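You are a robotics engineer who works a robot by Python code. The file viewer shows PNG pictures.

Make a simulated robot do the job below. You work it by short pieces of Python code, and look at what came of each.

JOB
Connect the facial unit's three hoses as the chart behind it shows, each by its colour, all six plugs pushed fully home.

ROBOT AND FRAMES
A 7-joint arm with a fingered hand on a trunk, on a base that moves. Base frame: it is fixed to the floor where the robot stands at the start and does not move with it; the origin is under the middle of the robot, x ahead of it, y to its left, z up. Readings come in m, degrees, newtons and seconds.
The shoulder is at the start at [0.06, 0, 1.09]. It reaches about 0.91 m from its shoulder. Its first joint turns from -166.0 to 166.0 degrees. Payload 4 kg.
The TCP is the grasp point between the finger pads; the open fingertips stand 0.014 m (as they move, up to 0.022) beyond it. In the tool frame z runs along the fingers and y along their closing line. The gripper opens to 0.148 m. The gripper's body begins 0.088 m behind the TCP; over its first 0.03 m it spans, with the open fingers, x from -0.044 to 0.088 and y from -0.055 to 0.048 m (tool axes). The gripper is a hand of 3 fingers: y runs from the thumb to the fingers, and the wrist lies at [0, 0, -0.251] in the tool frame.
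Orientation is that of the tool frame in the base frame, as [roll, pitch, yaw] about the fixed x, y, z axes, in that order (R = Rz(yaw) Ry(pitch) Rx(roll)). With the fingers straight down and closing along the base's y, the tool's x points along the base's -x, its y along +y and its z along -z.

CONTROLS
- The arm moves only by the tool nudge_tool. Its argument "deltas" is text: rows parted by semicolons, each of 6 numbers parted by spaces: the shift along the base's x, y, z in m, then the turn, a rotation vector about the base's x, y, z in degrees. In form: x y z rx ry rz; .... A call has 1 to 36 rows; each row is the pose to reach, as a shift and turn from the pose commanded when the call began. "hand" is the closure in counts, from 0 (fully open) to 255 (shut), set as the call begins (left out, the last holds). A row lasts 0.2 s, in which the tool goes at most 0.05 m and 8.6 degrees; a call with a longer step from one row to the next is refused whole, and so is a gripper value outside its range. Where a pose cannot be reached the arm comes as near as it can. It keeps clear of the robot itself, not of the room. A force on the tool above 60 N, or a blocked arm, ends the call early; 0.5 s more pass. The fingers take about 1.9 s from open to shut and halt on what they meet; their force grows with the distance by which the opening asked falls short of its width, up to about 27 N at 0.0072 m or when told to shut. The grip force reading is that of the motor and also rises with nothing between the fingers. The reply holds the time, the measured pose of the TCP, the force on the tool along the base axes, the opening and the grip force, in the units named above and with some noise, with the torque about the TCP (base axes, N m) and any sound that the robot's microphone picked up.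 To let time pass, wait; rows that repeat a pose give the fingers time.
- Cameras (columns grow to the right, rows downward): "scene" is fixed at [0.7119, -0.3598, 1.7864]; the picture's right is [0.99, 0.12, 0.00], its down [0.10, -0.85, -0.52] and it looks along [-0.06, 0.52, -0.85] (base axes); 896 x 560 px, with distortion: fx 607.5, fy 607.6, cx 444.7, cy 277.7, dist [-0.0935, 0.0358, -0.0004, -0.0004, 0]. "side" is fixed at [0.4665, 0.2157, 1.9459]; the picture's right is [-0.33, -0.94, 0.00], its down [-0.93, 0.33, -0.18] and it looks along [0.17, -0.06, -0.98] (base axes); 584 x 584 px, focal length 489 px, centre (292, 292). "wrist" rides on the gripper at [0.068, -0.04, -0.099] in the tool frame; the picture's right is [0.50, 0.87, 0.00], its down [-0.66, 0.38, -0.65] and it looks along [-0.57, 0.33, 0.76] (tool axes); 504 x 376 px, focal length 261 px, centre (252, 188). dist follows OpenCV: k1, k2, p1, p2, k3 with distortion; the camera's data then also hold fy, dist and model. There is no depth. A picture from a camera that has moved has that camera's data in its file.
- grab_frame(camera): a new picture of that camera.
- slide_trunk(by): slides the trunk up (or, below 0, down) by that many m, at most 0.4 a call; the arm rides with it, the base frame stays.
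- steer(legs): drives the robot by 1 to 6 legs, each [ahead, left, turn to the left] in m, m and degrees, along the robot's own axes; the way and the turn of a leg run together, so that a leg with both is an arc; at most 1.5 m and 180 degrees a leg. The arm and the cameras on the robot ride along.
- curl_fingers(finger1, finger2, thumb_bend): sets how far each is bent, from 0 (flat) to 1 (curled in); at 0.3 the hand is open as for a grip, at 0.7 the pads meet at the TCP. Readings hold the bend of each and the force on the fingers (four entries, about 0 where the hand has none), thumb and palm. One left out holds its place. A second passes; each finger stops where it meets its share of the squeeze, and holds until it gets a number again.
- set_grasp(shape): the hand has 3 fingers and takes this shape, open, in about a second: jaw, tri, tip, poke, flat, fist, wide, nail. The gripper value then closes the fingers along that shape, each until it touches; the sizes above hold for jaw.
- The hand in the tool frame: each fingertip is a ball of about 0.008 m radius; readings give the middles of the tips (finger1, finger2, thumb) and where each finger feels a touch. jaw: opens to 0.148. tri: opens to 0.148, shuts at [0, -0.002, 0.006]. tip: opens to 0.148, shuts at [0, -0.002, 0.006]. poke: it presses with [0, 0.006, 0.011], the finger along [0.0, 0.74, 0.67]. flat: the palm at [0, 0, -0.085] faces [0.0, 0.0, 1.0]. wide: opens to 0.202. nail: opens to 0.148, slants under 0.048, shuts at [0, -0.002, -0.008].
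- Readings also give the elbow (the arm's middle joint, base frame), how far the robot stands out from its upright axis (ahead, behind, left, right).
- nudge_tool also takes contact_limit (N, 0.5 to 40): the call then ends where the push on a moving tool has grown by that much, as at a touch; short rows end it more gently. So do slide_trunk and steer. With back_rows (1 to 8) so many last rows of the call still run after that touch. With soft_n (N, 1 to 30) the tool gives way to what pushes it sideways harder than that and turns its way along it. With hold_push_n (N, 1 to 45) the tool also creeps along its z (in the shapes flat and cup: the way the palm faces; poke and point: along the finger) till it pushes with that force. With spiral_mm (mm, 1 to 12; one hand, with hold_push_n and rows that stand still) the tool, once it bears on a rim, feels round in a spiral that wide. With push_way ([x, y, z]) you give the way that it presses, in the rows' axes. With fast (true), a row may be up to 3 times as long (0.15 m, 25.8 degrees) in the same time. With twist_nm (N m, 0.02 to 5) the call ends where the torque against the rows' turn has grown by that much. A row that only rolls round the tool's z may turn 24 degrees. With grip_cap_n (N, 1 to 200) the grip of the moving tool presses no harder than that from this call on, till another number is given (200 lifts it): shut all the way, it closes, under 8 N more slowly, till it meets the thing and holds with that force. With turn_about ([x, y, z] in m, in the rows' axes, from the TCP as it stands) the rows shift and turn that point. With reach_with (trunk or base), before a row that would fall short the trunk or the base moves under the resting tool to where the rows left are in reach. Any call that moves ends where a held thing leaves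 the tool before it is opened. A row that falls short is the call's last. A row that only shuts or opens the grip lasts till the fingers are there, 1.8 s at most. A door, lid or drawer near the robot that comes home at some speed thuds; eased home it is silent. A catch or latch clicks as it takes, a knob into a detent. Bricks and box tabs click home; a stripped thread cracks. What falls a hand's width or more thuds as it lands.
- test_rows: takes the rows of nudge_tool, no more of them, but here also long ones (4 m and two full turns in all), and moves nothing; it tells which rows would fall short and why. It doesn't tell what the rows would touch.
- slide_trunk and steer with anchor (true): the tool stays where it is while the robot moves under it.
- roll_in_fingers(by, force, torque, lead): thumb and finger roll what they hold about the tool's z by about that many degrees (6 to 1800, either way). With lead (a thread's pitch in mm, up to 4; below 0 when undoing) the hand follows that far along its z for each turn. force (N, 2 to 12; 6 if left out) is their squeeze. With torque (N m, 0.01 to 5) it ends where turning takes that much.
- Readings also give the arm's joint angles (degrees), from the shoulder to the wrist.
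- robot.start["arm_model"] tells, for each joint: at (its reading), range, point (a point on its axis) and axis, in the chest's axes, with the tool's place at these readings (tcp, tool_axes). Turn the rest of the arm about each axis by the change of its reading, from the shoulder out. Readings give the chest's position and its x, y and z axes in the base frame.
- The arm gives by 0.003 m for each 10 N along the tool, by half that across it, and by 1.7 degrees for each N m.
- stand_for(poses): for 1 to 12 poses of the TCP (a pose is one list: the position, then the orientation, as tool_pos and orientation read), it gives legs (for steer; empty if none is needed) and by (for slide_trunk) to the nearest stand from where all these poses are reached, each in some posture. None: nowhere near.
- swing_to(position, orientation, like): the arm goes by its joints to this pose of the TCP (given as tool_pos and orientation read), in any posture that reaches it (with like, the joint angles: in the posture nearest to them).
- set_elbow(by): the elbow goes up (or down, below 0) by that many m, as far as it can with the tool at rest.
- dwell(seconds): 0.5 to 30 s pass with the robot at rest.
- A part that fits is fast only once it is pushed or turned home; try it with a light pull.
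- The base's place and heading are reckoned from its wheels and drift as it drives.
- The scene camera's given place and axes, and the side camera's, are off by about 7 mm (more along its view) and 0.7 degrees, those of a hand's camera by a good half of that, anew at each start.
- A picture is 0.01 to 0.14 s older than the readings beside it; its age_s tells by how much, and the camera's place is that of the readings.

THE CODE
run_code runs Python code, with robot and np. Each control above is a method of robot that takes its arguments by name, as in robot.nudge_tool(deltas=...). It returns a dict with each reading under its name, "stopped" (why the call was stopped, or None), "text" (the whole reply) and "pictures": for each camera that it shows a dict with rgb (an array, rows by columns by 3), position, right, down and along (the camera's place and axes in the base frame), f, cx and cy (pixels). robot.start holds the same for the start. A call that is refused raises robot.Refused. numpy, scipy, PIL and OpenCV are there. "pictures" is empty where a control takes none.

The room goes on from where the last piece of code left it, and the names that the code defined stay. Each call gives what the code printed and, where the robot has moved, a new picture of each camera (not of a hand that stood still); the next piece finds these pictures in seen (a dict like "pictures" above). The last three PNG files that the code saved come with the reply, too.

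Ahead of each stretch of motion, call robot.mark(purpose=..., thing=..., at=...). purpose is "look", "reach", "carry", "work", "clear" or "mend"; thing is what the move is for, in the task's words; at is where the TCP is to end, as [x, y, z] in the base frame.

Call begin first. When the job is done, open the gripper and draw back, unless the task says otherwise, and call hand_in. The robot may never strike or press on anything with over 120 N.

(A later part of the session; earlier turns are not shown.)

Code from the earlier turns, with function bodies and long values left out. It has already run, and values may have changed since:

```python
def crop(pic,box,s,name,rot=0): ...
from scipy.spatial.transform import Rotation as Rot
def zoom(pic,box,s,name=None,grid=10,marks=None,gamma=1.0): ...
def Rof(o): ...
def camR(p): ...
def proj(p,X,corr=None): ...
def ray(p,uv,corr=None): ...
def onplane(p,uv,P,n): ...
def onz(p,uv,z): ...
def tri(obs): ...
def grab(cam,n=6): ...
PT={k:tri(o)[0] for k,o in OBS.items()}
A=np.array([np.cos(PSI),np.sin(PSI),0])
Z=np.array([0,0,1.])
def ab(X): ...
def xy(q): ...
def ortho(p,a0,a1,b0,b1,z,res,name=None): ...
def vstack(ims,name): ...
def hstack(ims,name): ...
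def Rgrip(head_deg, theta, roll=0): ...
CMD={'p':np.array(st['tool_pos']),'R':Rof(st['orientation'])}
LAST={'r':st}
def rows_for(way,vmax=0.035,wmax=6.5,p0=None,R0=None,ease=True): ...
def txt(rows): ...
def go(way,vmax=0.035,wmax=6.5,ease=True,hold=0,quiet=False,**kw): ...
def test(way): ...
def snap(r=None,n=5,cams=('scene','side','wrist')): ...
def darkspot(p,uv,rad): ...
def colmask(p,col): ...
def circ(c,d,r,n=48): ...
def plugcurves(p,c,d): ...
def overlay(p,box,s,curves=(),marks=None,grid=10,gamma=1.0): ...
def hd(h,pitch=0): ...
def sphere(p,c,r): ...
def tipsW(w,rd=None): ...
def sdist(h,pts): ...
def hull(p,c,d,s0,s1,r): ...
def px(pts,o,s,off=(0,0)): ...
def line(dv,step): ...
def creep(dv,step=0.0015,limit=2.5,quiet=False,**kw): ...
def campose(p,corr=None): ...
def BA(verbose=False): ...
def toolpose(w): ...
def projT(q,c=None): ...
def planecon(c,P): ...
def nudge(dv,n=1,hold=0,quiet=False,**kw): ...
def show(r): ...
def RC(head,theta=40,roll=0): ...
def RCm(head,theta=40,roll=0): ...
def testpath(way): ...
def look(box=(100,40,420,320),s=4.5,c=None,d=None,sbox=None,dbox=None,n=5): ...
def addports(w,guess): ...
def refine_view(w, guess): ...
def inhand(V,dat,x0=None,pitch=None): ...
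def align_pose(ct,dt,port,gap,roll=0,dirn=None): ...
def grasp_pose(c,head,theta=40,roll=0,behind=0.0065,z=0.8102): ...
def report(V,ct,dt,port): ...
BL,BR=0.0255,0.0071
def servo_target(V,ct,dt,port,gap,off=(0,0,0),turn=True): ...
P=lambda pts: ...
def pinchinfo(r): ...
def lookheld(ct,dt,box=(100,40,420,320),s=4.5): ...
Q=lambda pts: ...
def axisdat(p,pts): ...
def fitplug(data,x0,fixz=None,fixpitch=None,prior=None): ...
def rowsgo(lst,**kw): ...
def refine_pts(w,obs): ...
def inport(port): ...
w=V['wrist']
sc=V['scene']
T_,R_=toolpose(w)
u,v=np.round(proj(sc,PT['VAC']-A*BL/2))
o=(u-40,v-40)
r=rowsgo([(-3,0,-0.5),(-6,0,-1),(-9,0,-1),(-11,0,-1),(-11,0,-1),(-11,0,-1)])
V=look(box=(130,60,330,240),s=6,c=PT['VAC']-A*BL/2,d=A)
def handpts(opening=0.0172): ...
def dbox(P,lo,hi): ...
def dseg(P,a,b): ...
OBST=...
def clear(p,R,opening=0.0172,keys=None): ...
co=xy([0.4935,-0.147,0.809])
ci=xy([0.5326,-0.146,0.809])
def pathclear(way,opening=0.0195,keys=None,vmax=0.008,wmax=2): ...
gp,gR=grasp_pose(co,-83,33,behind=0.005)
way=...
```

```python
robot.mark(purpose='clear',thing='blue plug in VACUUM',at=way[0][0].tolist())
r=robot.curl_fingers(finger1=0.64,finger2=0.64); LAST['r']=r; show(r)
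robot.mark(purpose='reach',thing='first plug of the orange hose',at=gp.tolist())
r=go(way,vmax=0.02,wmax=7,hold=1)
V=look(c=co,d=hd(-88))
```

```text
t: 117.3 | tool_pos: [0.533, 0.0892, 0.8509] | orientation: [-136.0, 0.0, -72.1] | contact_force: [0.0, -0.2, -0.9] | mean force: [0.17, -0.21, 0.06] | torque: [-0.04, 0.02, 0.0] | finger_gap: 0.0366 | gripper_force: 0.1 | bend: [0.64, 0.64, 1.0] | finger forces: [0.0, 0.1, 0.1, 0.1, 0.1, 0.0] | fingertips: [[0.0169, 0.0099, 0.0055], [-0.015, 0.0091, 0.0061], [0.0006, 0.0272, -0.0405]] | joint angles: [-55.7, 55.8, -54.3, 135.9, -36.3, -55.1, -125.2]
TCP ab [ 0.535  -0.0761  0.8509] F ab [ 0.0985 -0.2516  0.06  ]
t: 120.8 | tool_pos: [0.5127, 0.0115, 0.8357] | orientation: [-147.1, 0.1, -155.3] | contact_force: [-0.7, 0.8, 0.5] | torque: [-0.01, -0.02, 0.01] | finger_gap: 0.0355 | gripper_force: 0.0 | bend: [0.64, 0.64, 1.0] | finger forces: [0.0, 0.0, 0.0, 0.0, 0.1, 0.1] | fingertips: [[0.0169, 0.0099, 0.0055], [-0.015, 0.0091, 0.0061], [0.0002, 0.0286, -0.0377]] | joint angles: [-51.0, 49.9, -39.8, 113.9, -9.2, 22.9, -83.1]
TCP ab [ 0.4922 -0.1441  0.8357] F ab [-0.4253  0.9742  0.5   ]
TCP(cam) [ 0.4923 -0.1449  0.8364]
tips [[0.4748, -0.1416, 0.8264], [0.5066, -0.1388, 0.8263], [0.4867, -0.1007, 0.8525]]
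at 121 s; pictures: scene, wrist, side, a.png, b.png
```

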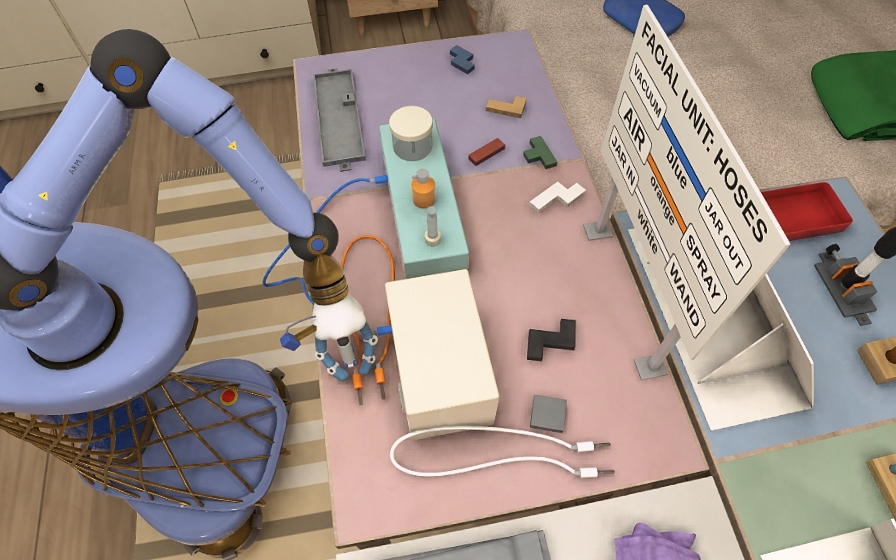

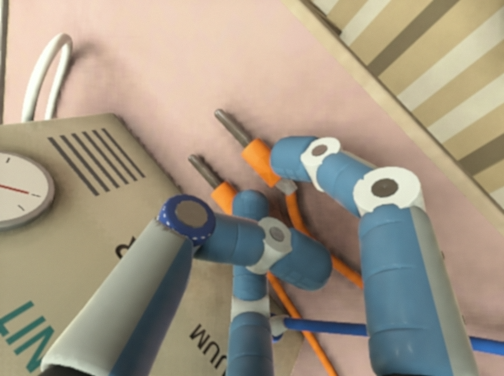

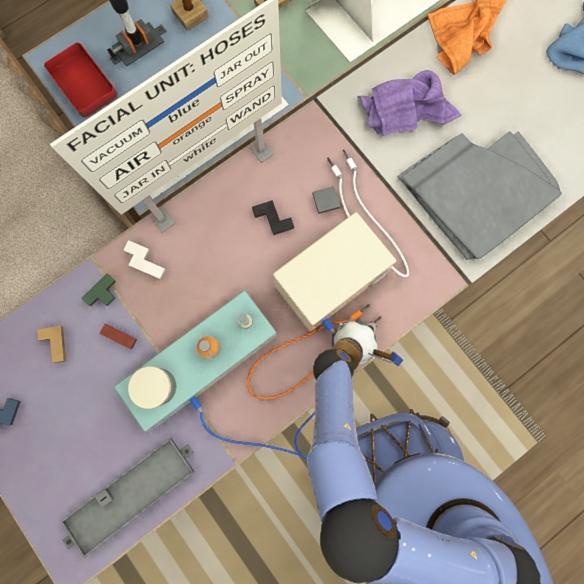

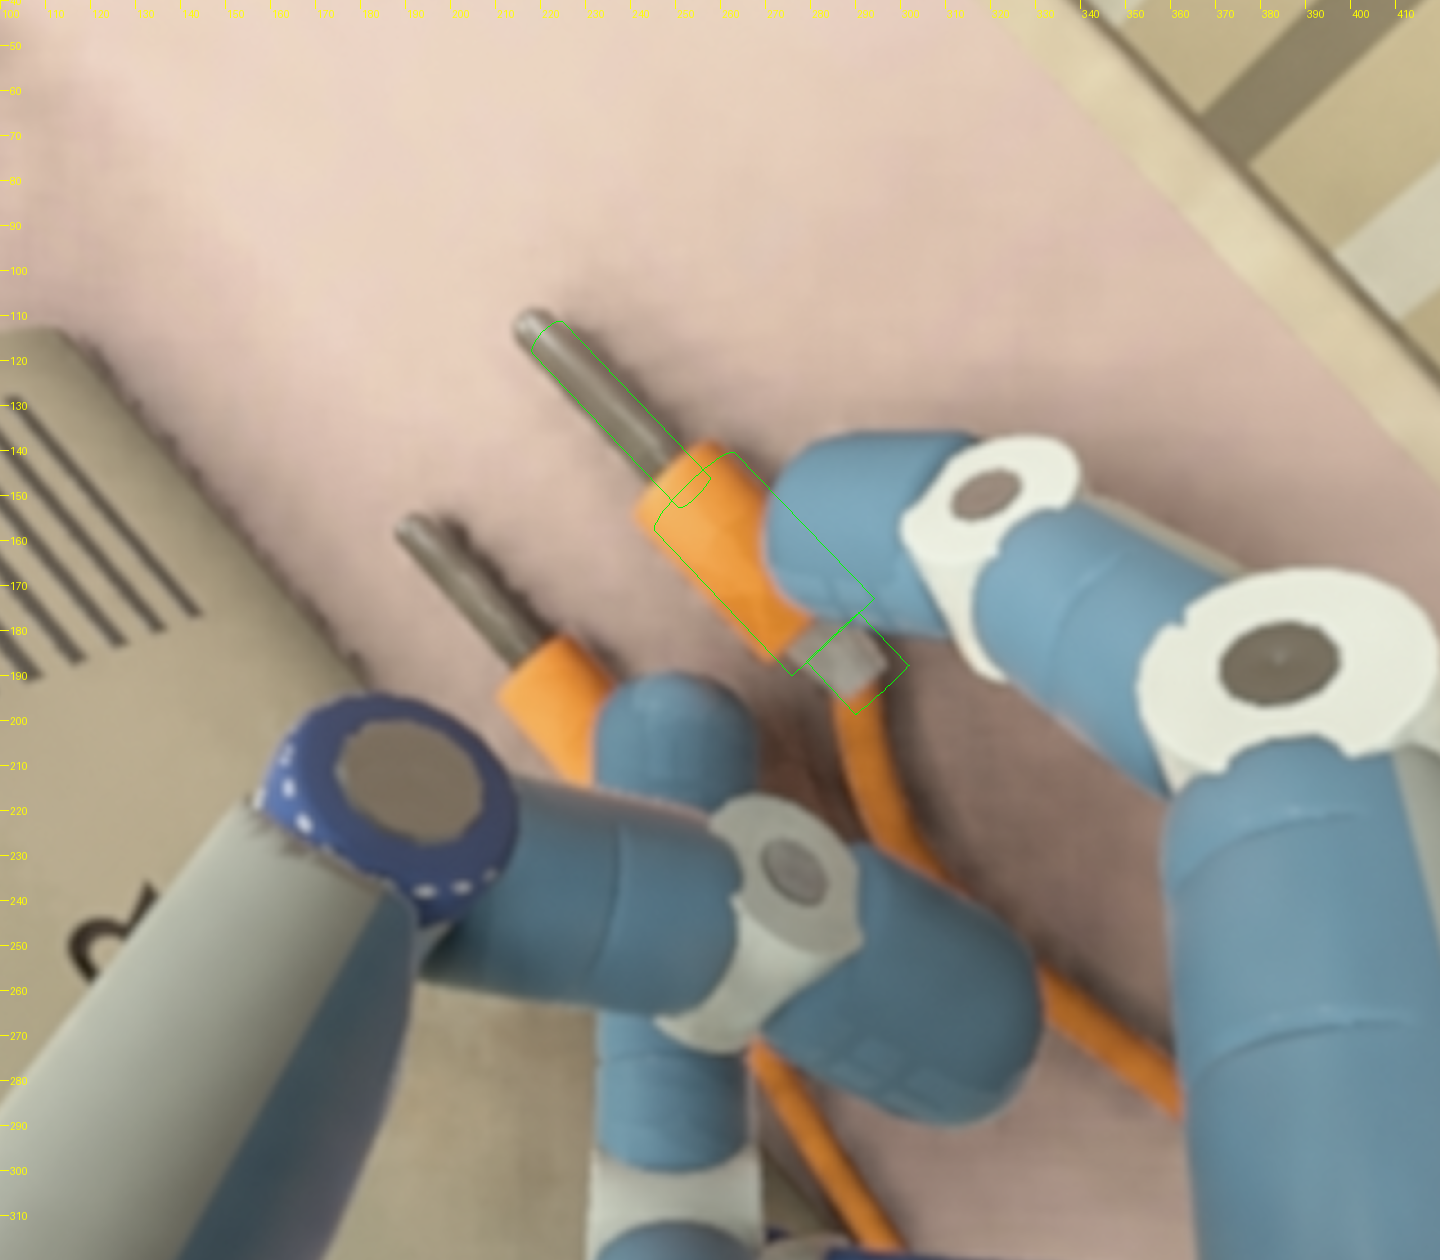

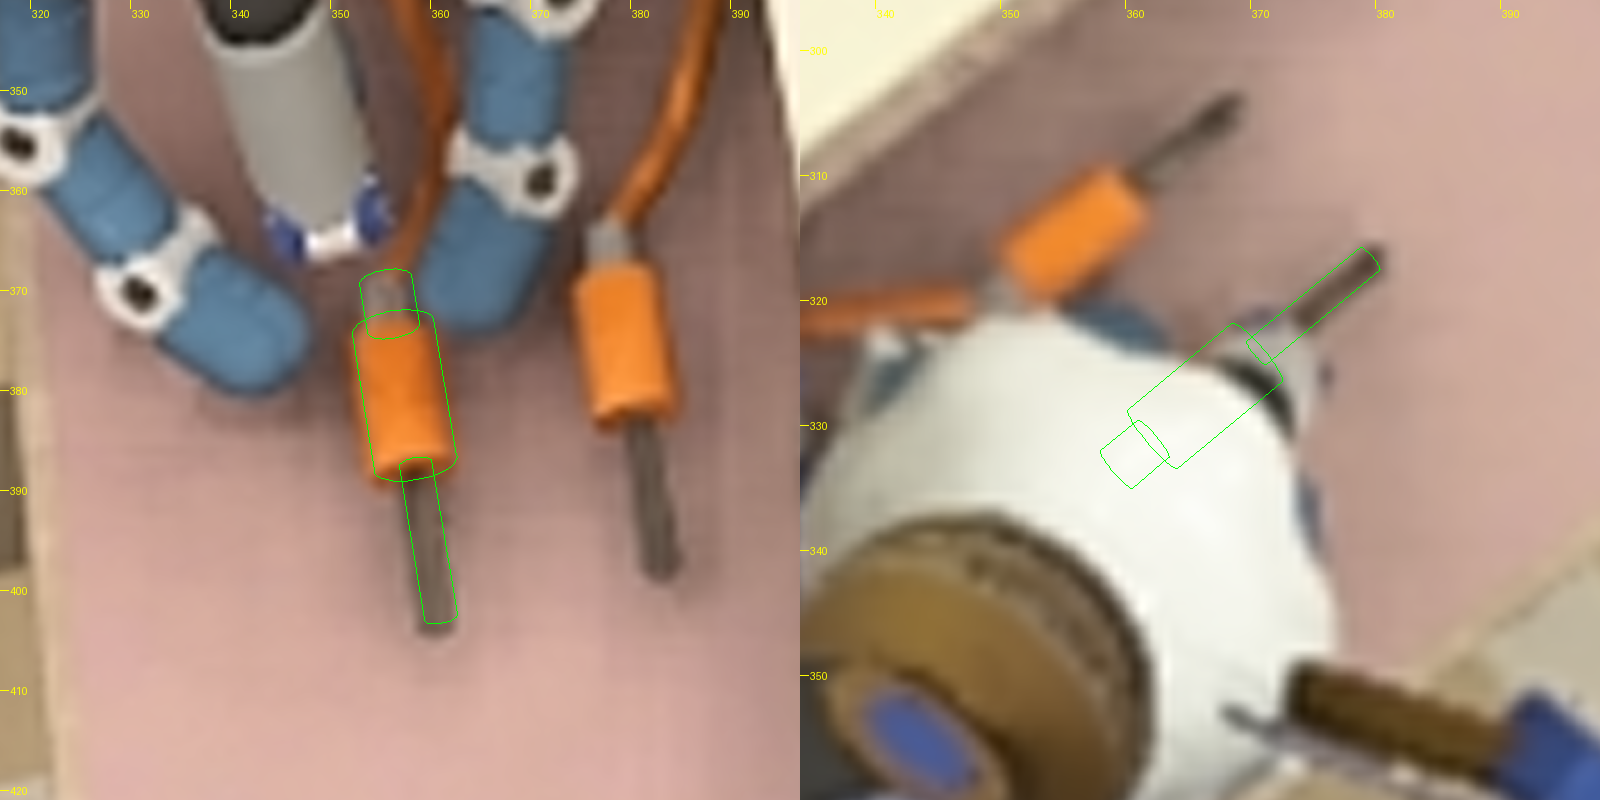

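```python
w=V['wrist']
dat=[(w,'b',P([(638,520),(700,588),(762,652),(665,470),(700,443),(745,460)])),(w,'p',P([(520,342),(585,412),(645,475),(553,318),(615,388),(675,452)])),(w,'t',P([(531,323)])),(w,'e',P([(870,676)]))]
c,h,pt=fitplug(dat,np.r_[ab(co),-88,0],fixz=0.809,fixpitch=0)
dat=[(w,'b',P([(500,700),(540,742),(575,778),(525,660),(562,638),(600,672)])),(w,'p',P([(400,545),(455,606),(508,662),(436,522),(490,585),(540,640)])),(w,'t',P([(412,530)]))]
cin,hin,_=fitplug(dat,np.r_[ab(ci),-88,0],fixz=0.809,fixpitch=0)
T_,R_=toolpose(w); gp,gR=grasp_pose(c,-84,33,behind=0.0055); dv=gp-T_; print(ab(dv), ab(CMD['p']))
tgt=CMD['p']+dv; tgt[2]=0.8212
robot.mark(purpose='reach',thing='first plug of the orange hose',at=gp.tolist())
r=go([(tgt+Z*0.008,gR),(tgt,gR)],vmax=0.004,hold=2)
for i in range(3):
    if r['stopped'] or r['mean force'][2]>0.6: break
    r=nudge(-Z*0.0009,1,hold=2)
V=look(c=c,d=hd(h))
```

```text
plug [  0.4938  -0.1498   0.8094 -87.7407  -0.0438] sd [0.0002 0.0002 0.0004 0.3611 0.4427] res [ 0.3  0.7  0.5  0.6  0.2  1.2 -0.6 -0.3 -0.3 -0.1 -0.9 -1.2 -0.2  0.4 -1.1 -0.3  0.6 -0. ]
plug [  0.5329  -0.1471   0.8089 -88.4011  -0.248 ] sd [0.0004 0.0002 0.0004 0.6054 0.4543] res [ 0.2 -0.2 -0.6  0.7 -0.4 -1.1  0.3  0.2 -0.2  0.7  0.2  0.3 -0.1 -0.4 -0.2 -0.2]
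[ 0.0012 -0.0018 -0.0161] [ 0.4932 -0.1444  0.8363]
t: 122.8 | tool_pos: [0.5157, 0.0102, 0.822] | orientation: [-147.1, 0.0, -156.3] | contact_force: [-0.2, 0.5, 0.6] | mean force: [0.11, 0.06, -0.02] | torque: [0.0, -0.01, 0.02] | finger_gap: 0.0354 | gripper_force: 0.0 | bend: [0.64, 0.64, 0.99] | finger forces: [0.1, 0.1, 0.0, 0.1, 0.0, 0.0] | fingertips: [[0.0169, 0.0099, 0.0055], [-0.015, 0.0091, 0.0061], [0.0002, 0.0286, -0.0377]] | joint angles: [-49.7, 52.3, -38.7, 112.4, -8.5, 22.4, -82.2]
TCP ab [ 0.4946 -0.1462  0.822 ] F ab [ 0.123   0.0239 -0.02  ]
t: 123.5 | tool_pos: [0.5157, 0.01, 0.8195] | orientation: [-147.1, 0.0, -156.3] | contact_force: [0.3, 0.5, 0.4] | mean force: [-0.01, -0.37, -0.44] | torque: [0.01, 0.0, 0.01] | finger_gap: 0.0354 | gripper_force: 0.0 | bend: [0.64, 0.64, 0.99] | finger forces: [0.1, 0.1, 0.1, 0.0, 0.1, 0.1] | fingertips: [[0.0169, 0.0099, 0.0055], [-0.015, 0.0091, 0.0061], [0.0002, 0.0286, -0.0377]] | joint angles: [-49.7, 52.5, -38.7, 112.4, -8.5, 22.3, -82.1]
TCP ab [ 0.4946 -0.1464  0.8195] F ab [-0.1214 -0.3497 -0.44  ]
t: 124.5 | tool_pos: [0.5155, 0.01, 0.8193] | orientation: [-147.1, 0.0, -156.4] | contact_force: [-1.1, 0.5, 3.3] | mean force: [-0.17, -0.15, 2.41] | torque: [0.01, -0.01, -0.03] | finger_gap: 0.0356 | gripper_force: 2.0 | bend: [0.64, 0.64, 1.0] | finger forces: [1.8, 1.5, 0.0, 0.0, 0.0, 0.0] | fingertips: [[0.016, 0.009, 0.0067], [-0.0164, 0.0101, 0.0061], [0.0002, 0.0286, -0.0377]] | touch: [[0.012, 0.0135, 0.015], [-0.0126, 0.0129, 0.0144], -] | joint angles: [-49.7, 52.6, -38.6, 112.3, -8.5, 22.4, -82.1]
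TCP ab [ 0.4944 -0.1463  0.8193] F ab [-0.2074 -0.0916  2.41  ]
TCP(cam) [ 0.4935 -0.1473  0.8197]
tips [[0.4772, -0.1451, 0.8092], [0.5093, -0.1404, 0.809], [0.4886, -0.103, 0.8357]]
at 124 s; pictures: scene, wrist, side, a.png, b.png
```

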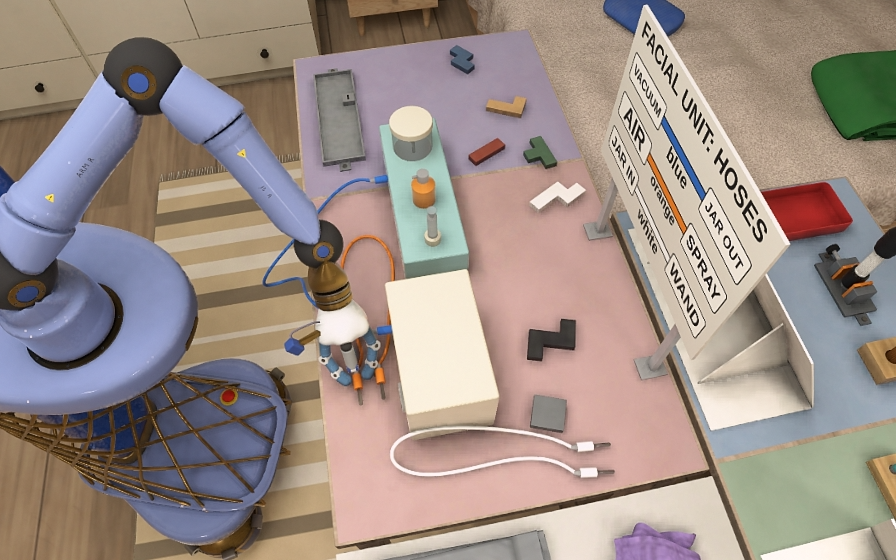

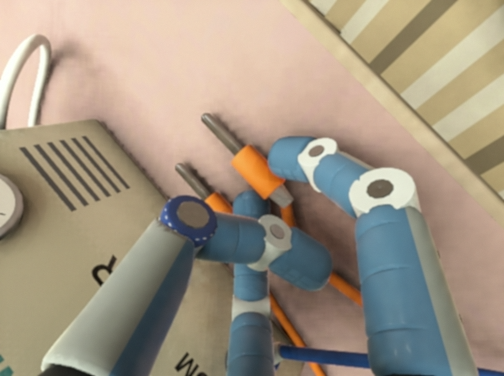

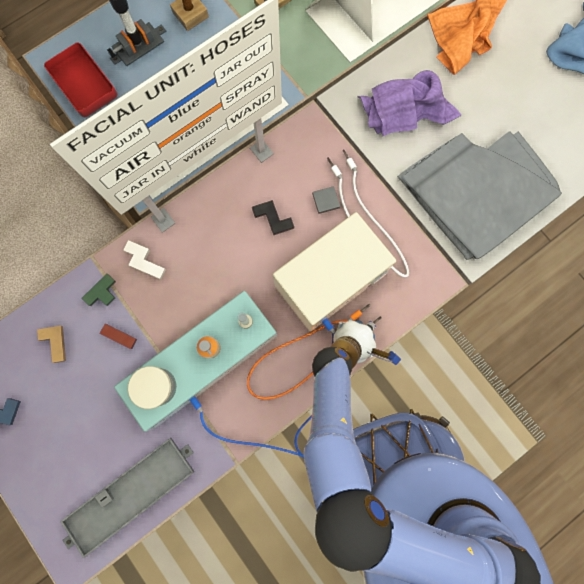

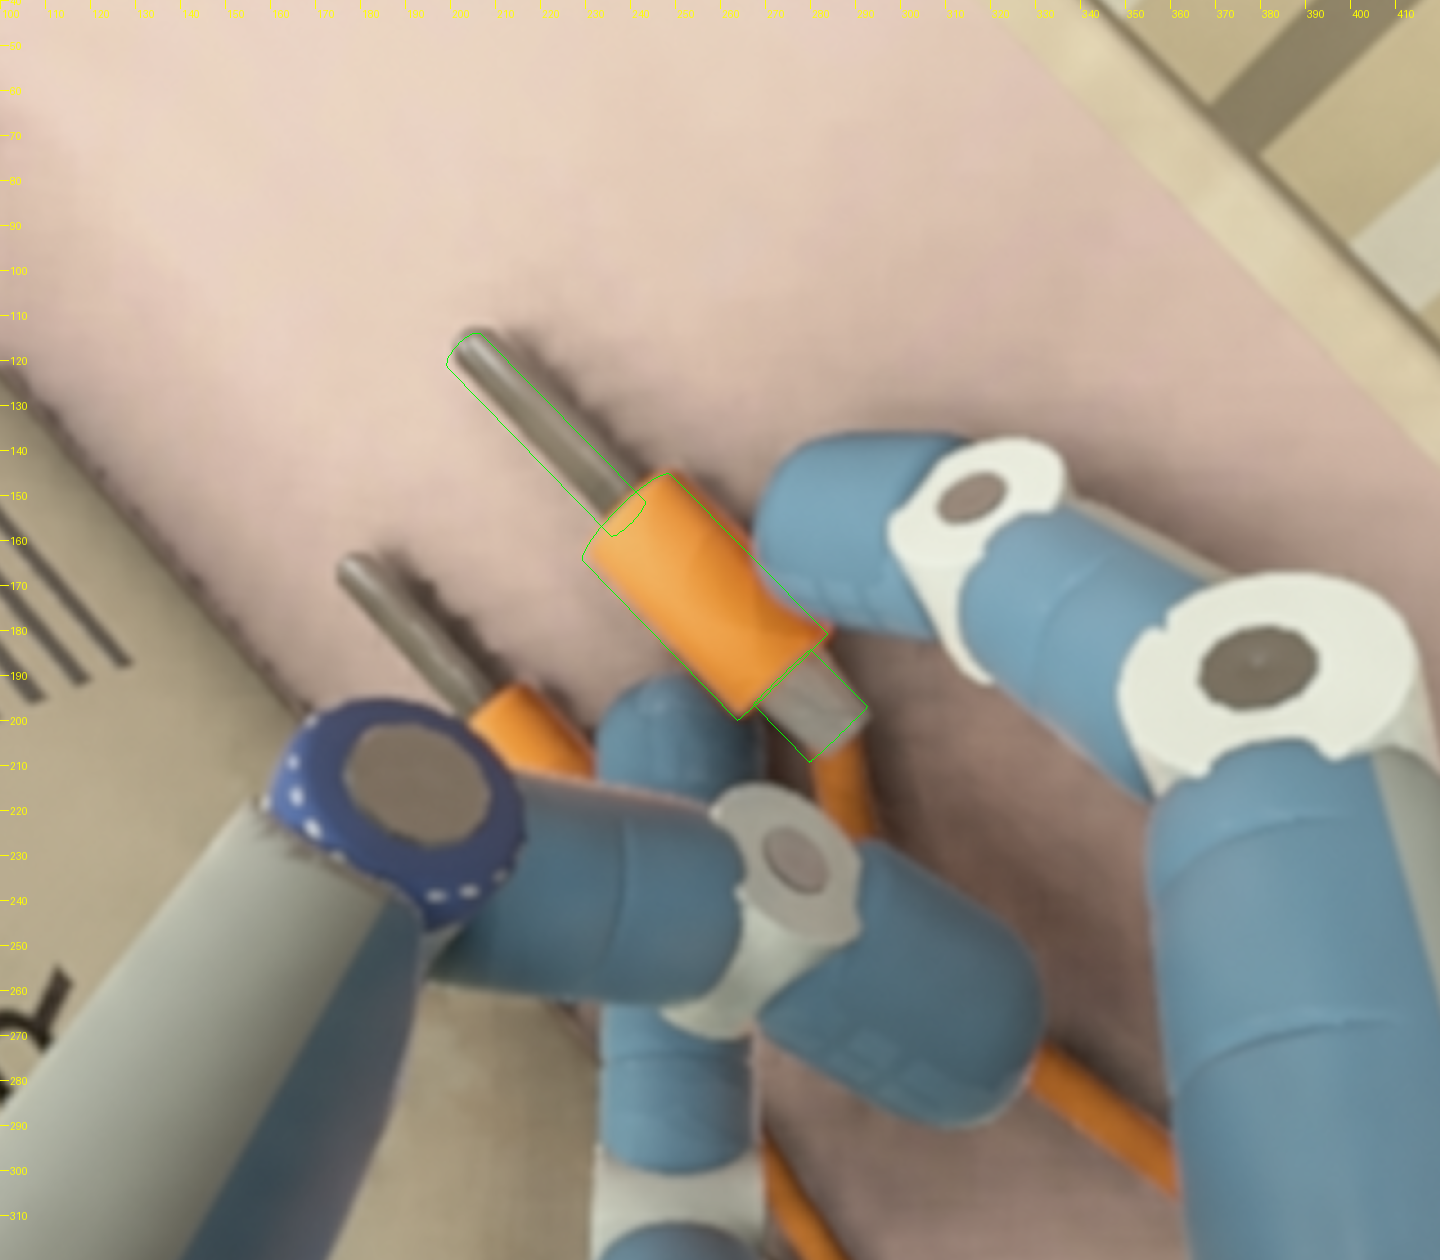

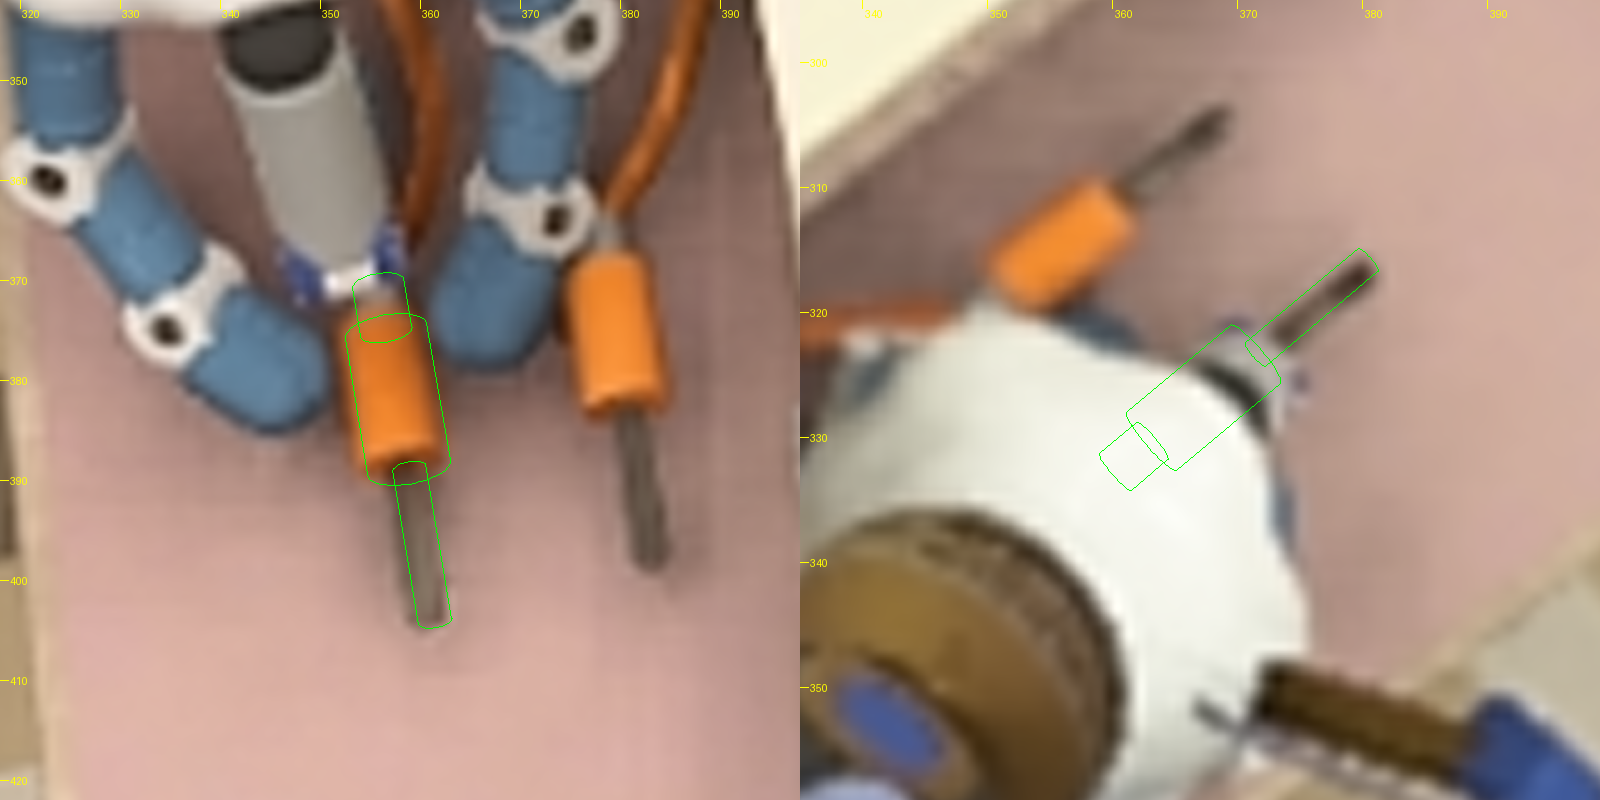

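```python
r=nudge(hd(-86)*0.0027,1,hold=1)
if not r['stopped']:
    r=robot.curl_fingers(finger1=0.68,finger2=0.68); LAST['r']=r; show(r); pinchinfo(r)
V=look(c=c,d=hd(h))
```

```text
t: 125.8 | tool_pos: [0.5162, 0.0074, 0.824] | orientation: [-147.1, 0.0, -156.3] | contact_force: [-0.5, 0.3, -0.2] | torque: [0.0, -0.01, -0.01] | finger_gap: 0.0357 | gripper_force: 0.0 | bend: [0.64, 0.65, 1.0] | finger forces: [0.0, 0.1, 0.0, 0.0, 0.0, 0.0] | fingertips: [[0.0176, 0.0103, 0.0059], [-0.0157, 0.0092, 0.0058], [0.0002, 0.0286, -0.0377]] | joint angles: [-49.5, 51.9, -38.8, 112.4, -8.8, 22.7, -82.4] | stopped in row 2: the held thing left the tool; the commanded pose is now the measured one
TCP ab [ 0.4943 -0.149   0.824 ] F ab [-0.3859  0.4371 -0.2   ]
TCP(cam) [ 0.4944 -0.1494  0.8252]
tips [[0.4763, -0.1458, 0.8146], [0.5095, -0.1432, 0.8153], [0.4895, -0.1051, 0.8413]]
at 126 s; pictures: scene, wrist, side, a.png, b.png
```

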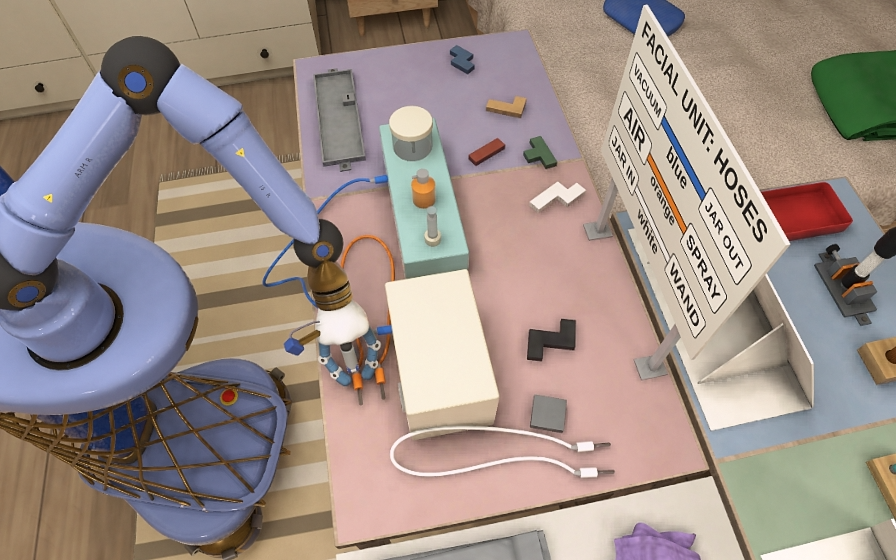

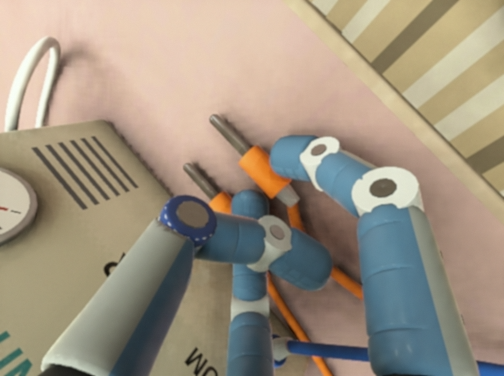

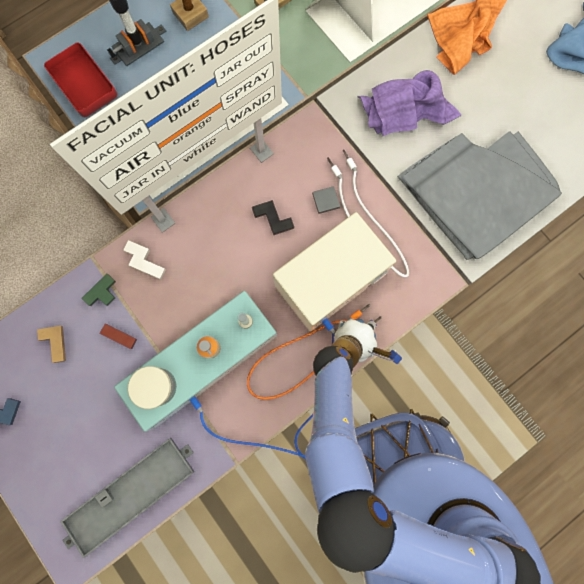

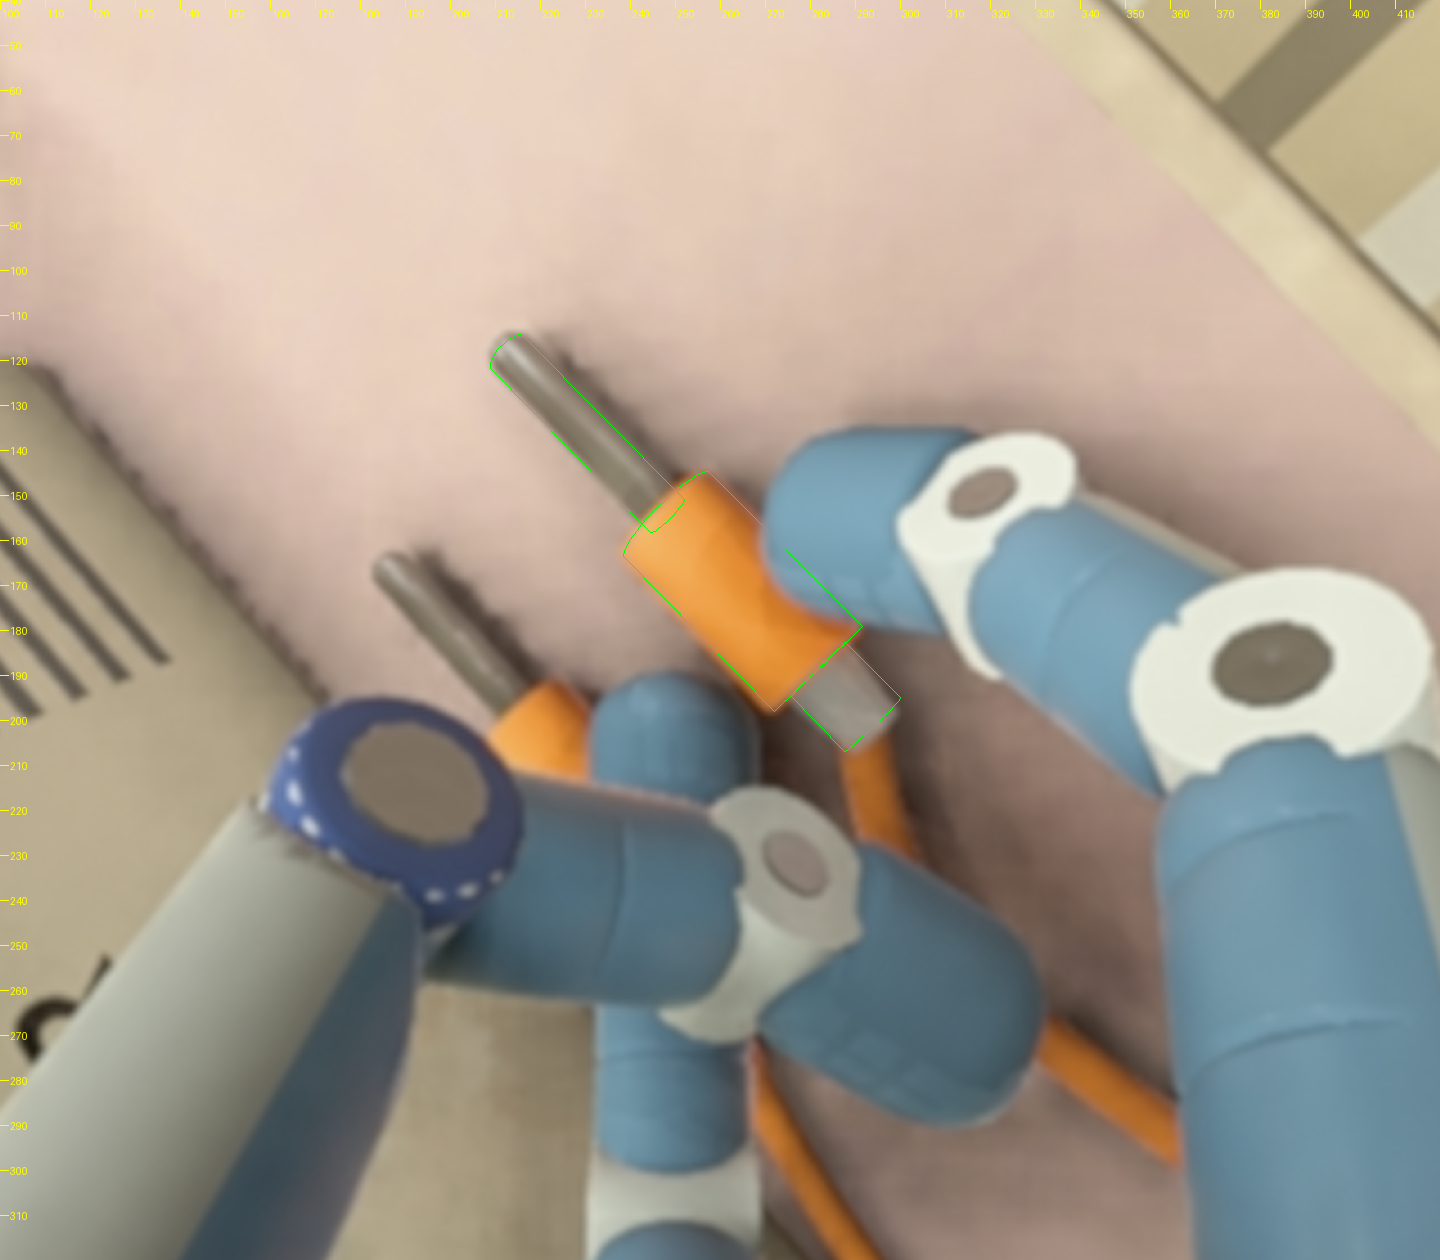

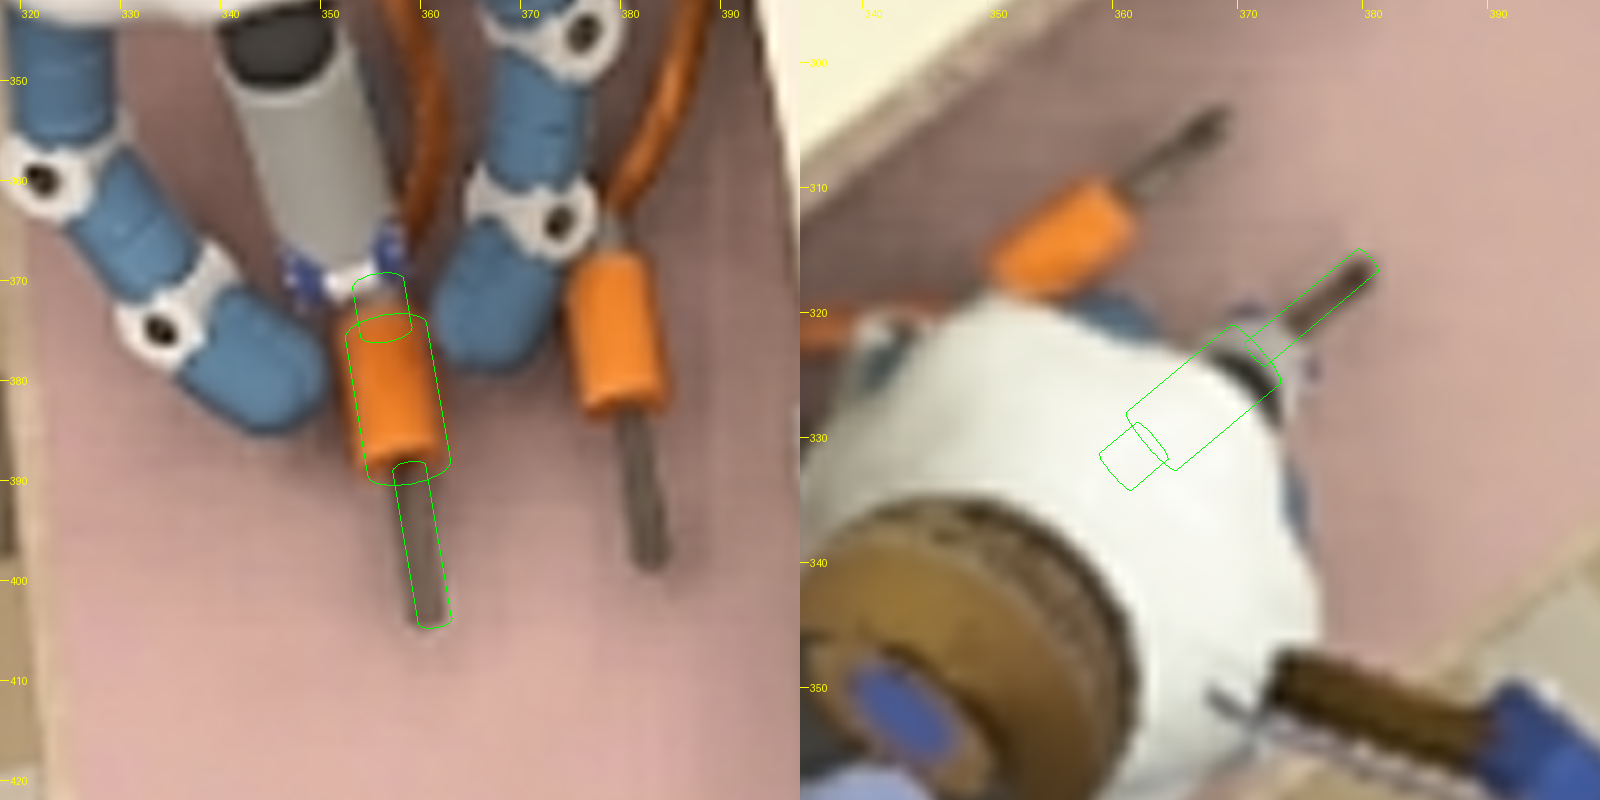

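```python
r=nudge(-Z*0.005,2,hold=2)
if not r['stopped'] and r['mean force'][2]<0.5: r=nudge(-Z*0.0007,1,hold=2)
if not r['stopped']:
    r=robot.curl_fingers(finger1=0.68,finger2=0.68); LAST['r']=r; show(r); pinchinfo(r)
V=look(c=c,d=hd(h))
```

```text
t: 126.9 | tool_pos: [0.5167, 0.0081, 0.8194] | orientation: [-147.1, 0.0, -156.3] | contact_force: [0.0, 0.0, 0.0] | mean force: [-0.13, 0.31, 0.05] | torque: [0.02, -0.01, 0.0] | finger_gap: 0.0361 | gripper_force: 0.5 | bend: [0.64, 0.65, 0.99] | finger forces: [0.2, 0.1, 0.1, 0.1, 0.1, 0.0] | fingertips: [[0.0171, 0.0086, 0.0061], [-0.0157, 0.0092, 0.0058], [0.0002, 0.0286, -0.0377]] | joint angles: [-49.2, 52.5, -38.5, 112.3, -8.7, 22.2, -82.2]
TCP ab [ 0.495  -0.1485  0.8194] F ab [-0.0302  0.3348  0.05  ]
t: 128.0 | tool_pos: [0.5165, 0.008, 0.819] | orientation: [-147.1, 0.0, -156.3] | contact_force: [-0.4, -0.2, 3.6] | mean force: [-0.75, -0.18, 1.92] | torque: [0.0, 0.02, -0.01] | finger_gap: 0.0349 | gripper_force: 1.7 | bend: [0.64, 0.64, 1.0] | finger forces: [2.5, 0.6, 0.0, 0.0, 0.1, 0.1] | fingertips: [[0.0162, 0.0104, 0.0063], [-0.0157, 0.0092, 0.0058], [0.0002, 0.0286, -0.0377]] | touch: [[0.012, 0.0134, 0.0152], [-0.0122, 0.0132, 0.0159], -] | joint angles: [-49.2, 52.6, -38.5, 112.2, -8.7, 22.2, -82.1]
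TCP ab [ 0.4947 -0.1485  0.819 ] F ab [-0.7693  0.0552  1.92  ]
t: 129.3 | tool_pos: [0.5167, 0.0066, 0.8204] | orientation: [-146.9, 0.1, -156.3] | contact_force: [2.2, -2.6, 8.0] | mean force: [0.44, 0.03, 4.16] | torque: [-0.04, 0.0, -0.05] | finger_gap: 0.0358 | gripper_force: 9.9 | bend: [0.65, 0.65, 1.0] | finger forces: [10.2, 10.0, 0.1, 0.0, 0.0, 0.1] | fingertips: [[0.0125, 0.0083, 0.0069], [-0.0115, 0.0093, 0.0071], [0.0002, 0.0286, -0.0377]] | touch: [[0.0081, 0.0102, 0.0111], [-0.0068, 0.0115, 0.0106], -] | joint angles: [-49.3, 52.5, -38.7, 112.3, -8.8, 22.2, -82.1]
TCP ab [ 0.4945 -0.1499  0.8204] F ab [ 0.4285 -0.1044  4.16  ]
0 tip [ 0.4818 -0.1481  0.8101] touch [ 0.4862 -0.1483  0.8055] touch-tip tool [-4.4  1.9  4.2] up -4.5
1 tip [ 0.5055 -0.1448  0.8094] touch [ 0.5009 -0.1454  0.8053] touch-tip tool [4.7 2.2 3.5] up -4.1
TCP(cam) [ 0.4938 -0.1499  0.8201]
tips [[0.481, -0.148, 0.8098], [0.5048, -0.1448, 0.8091], [0.489, -0.1056, 0.8362]]
at 129 s; pictures: scene, wrist, side, a.png, b.png
```

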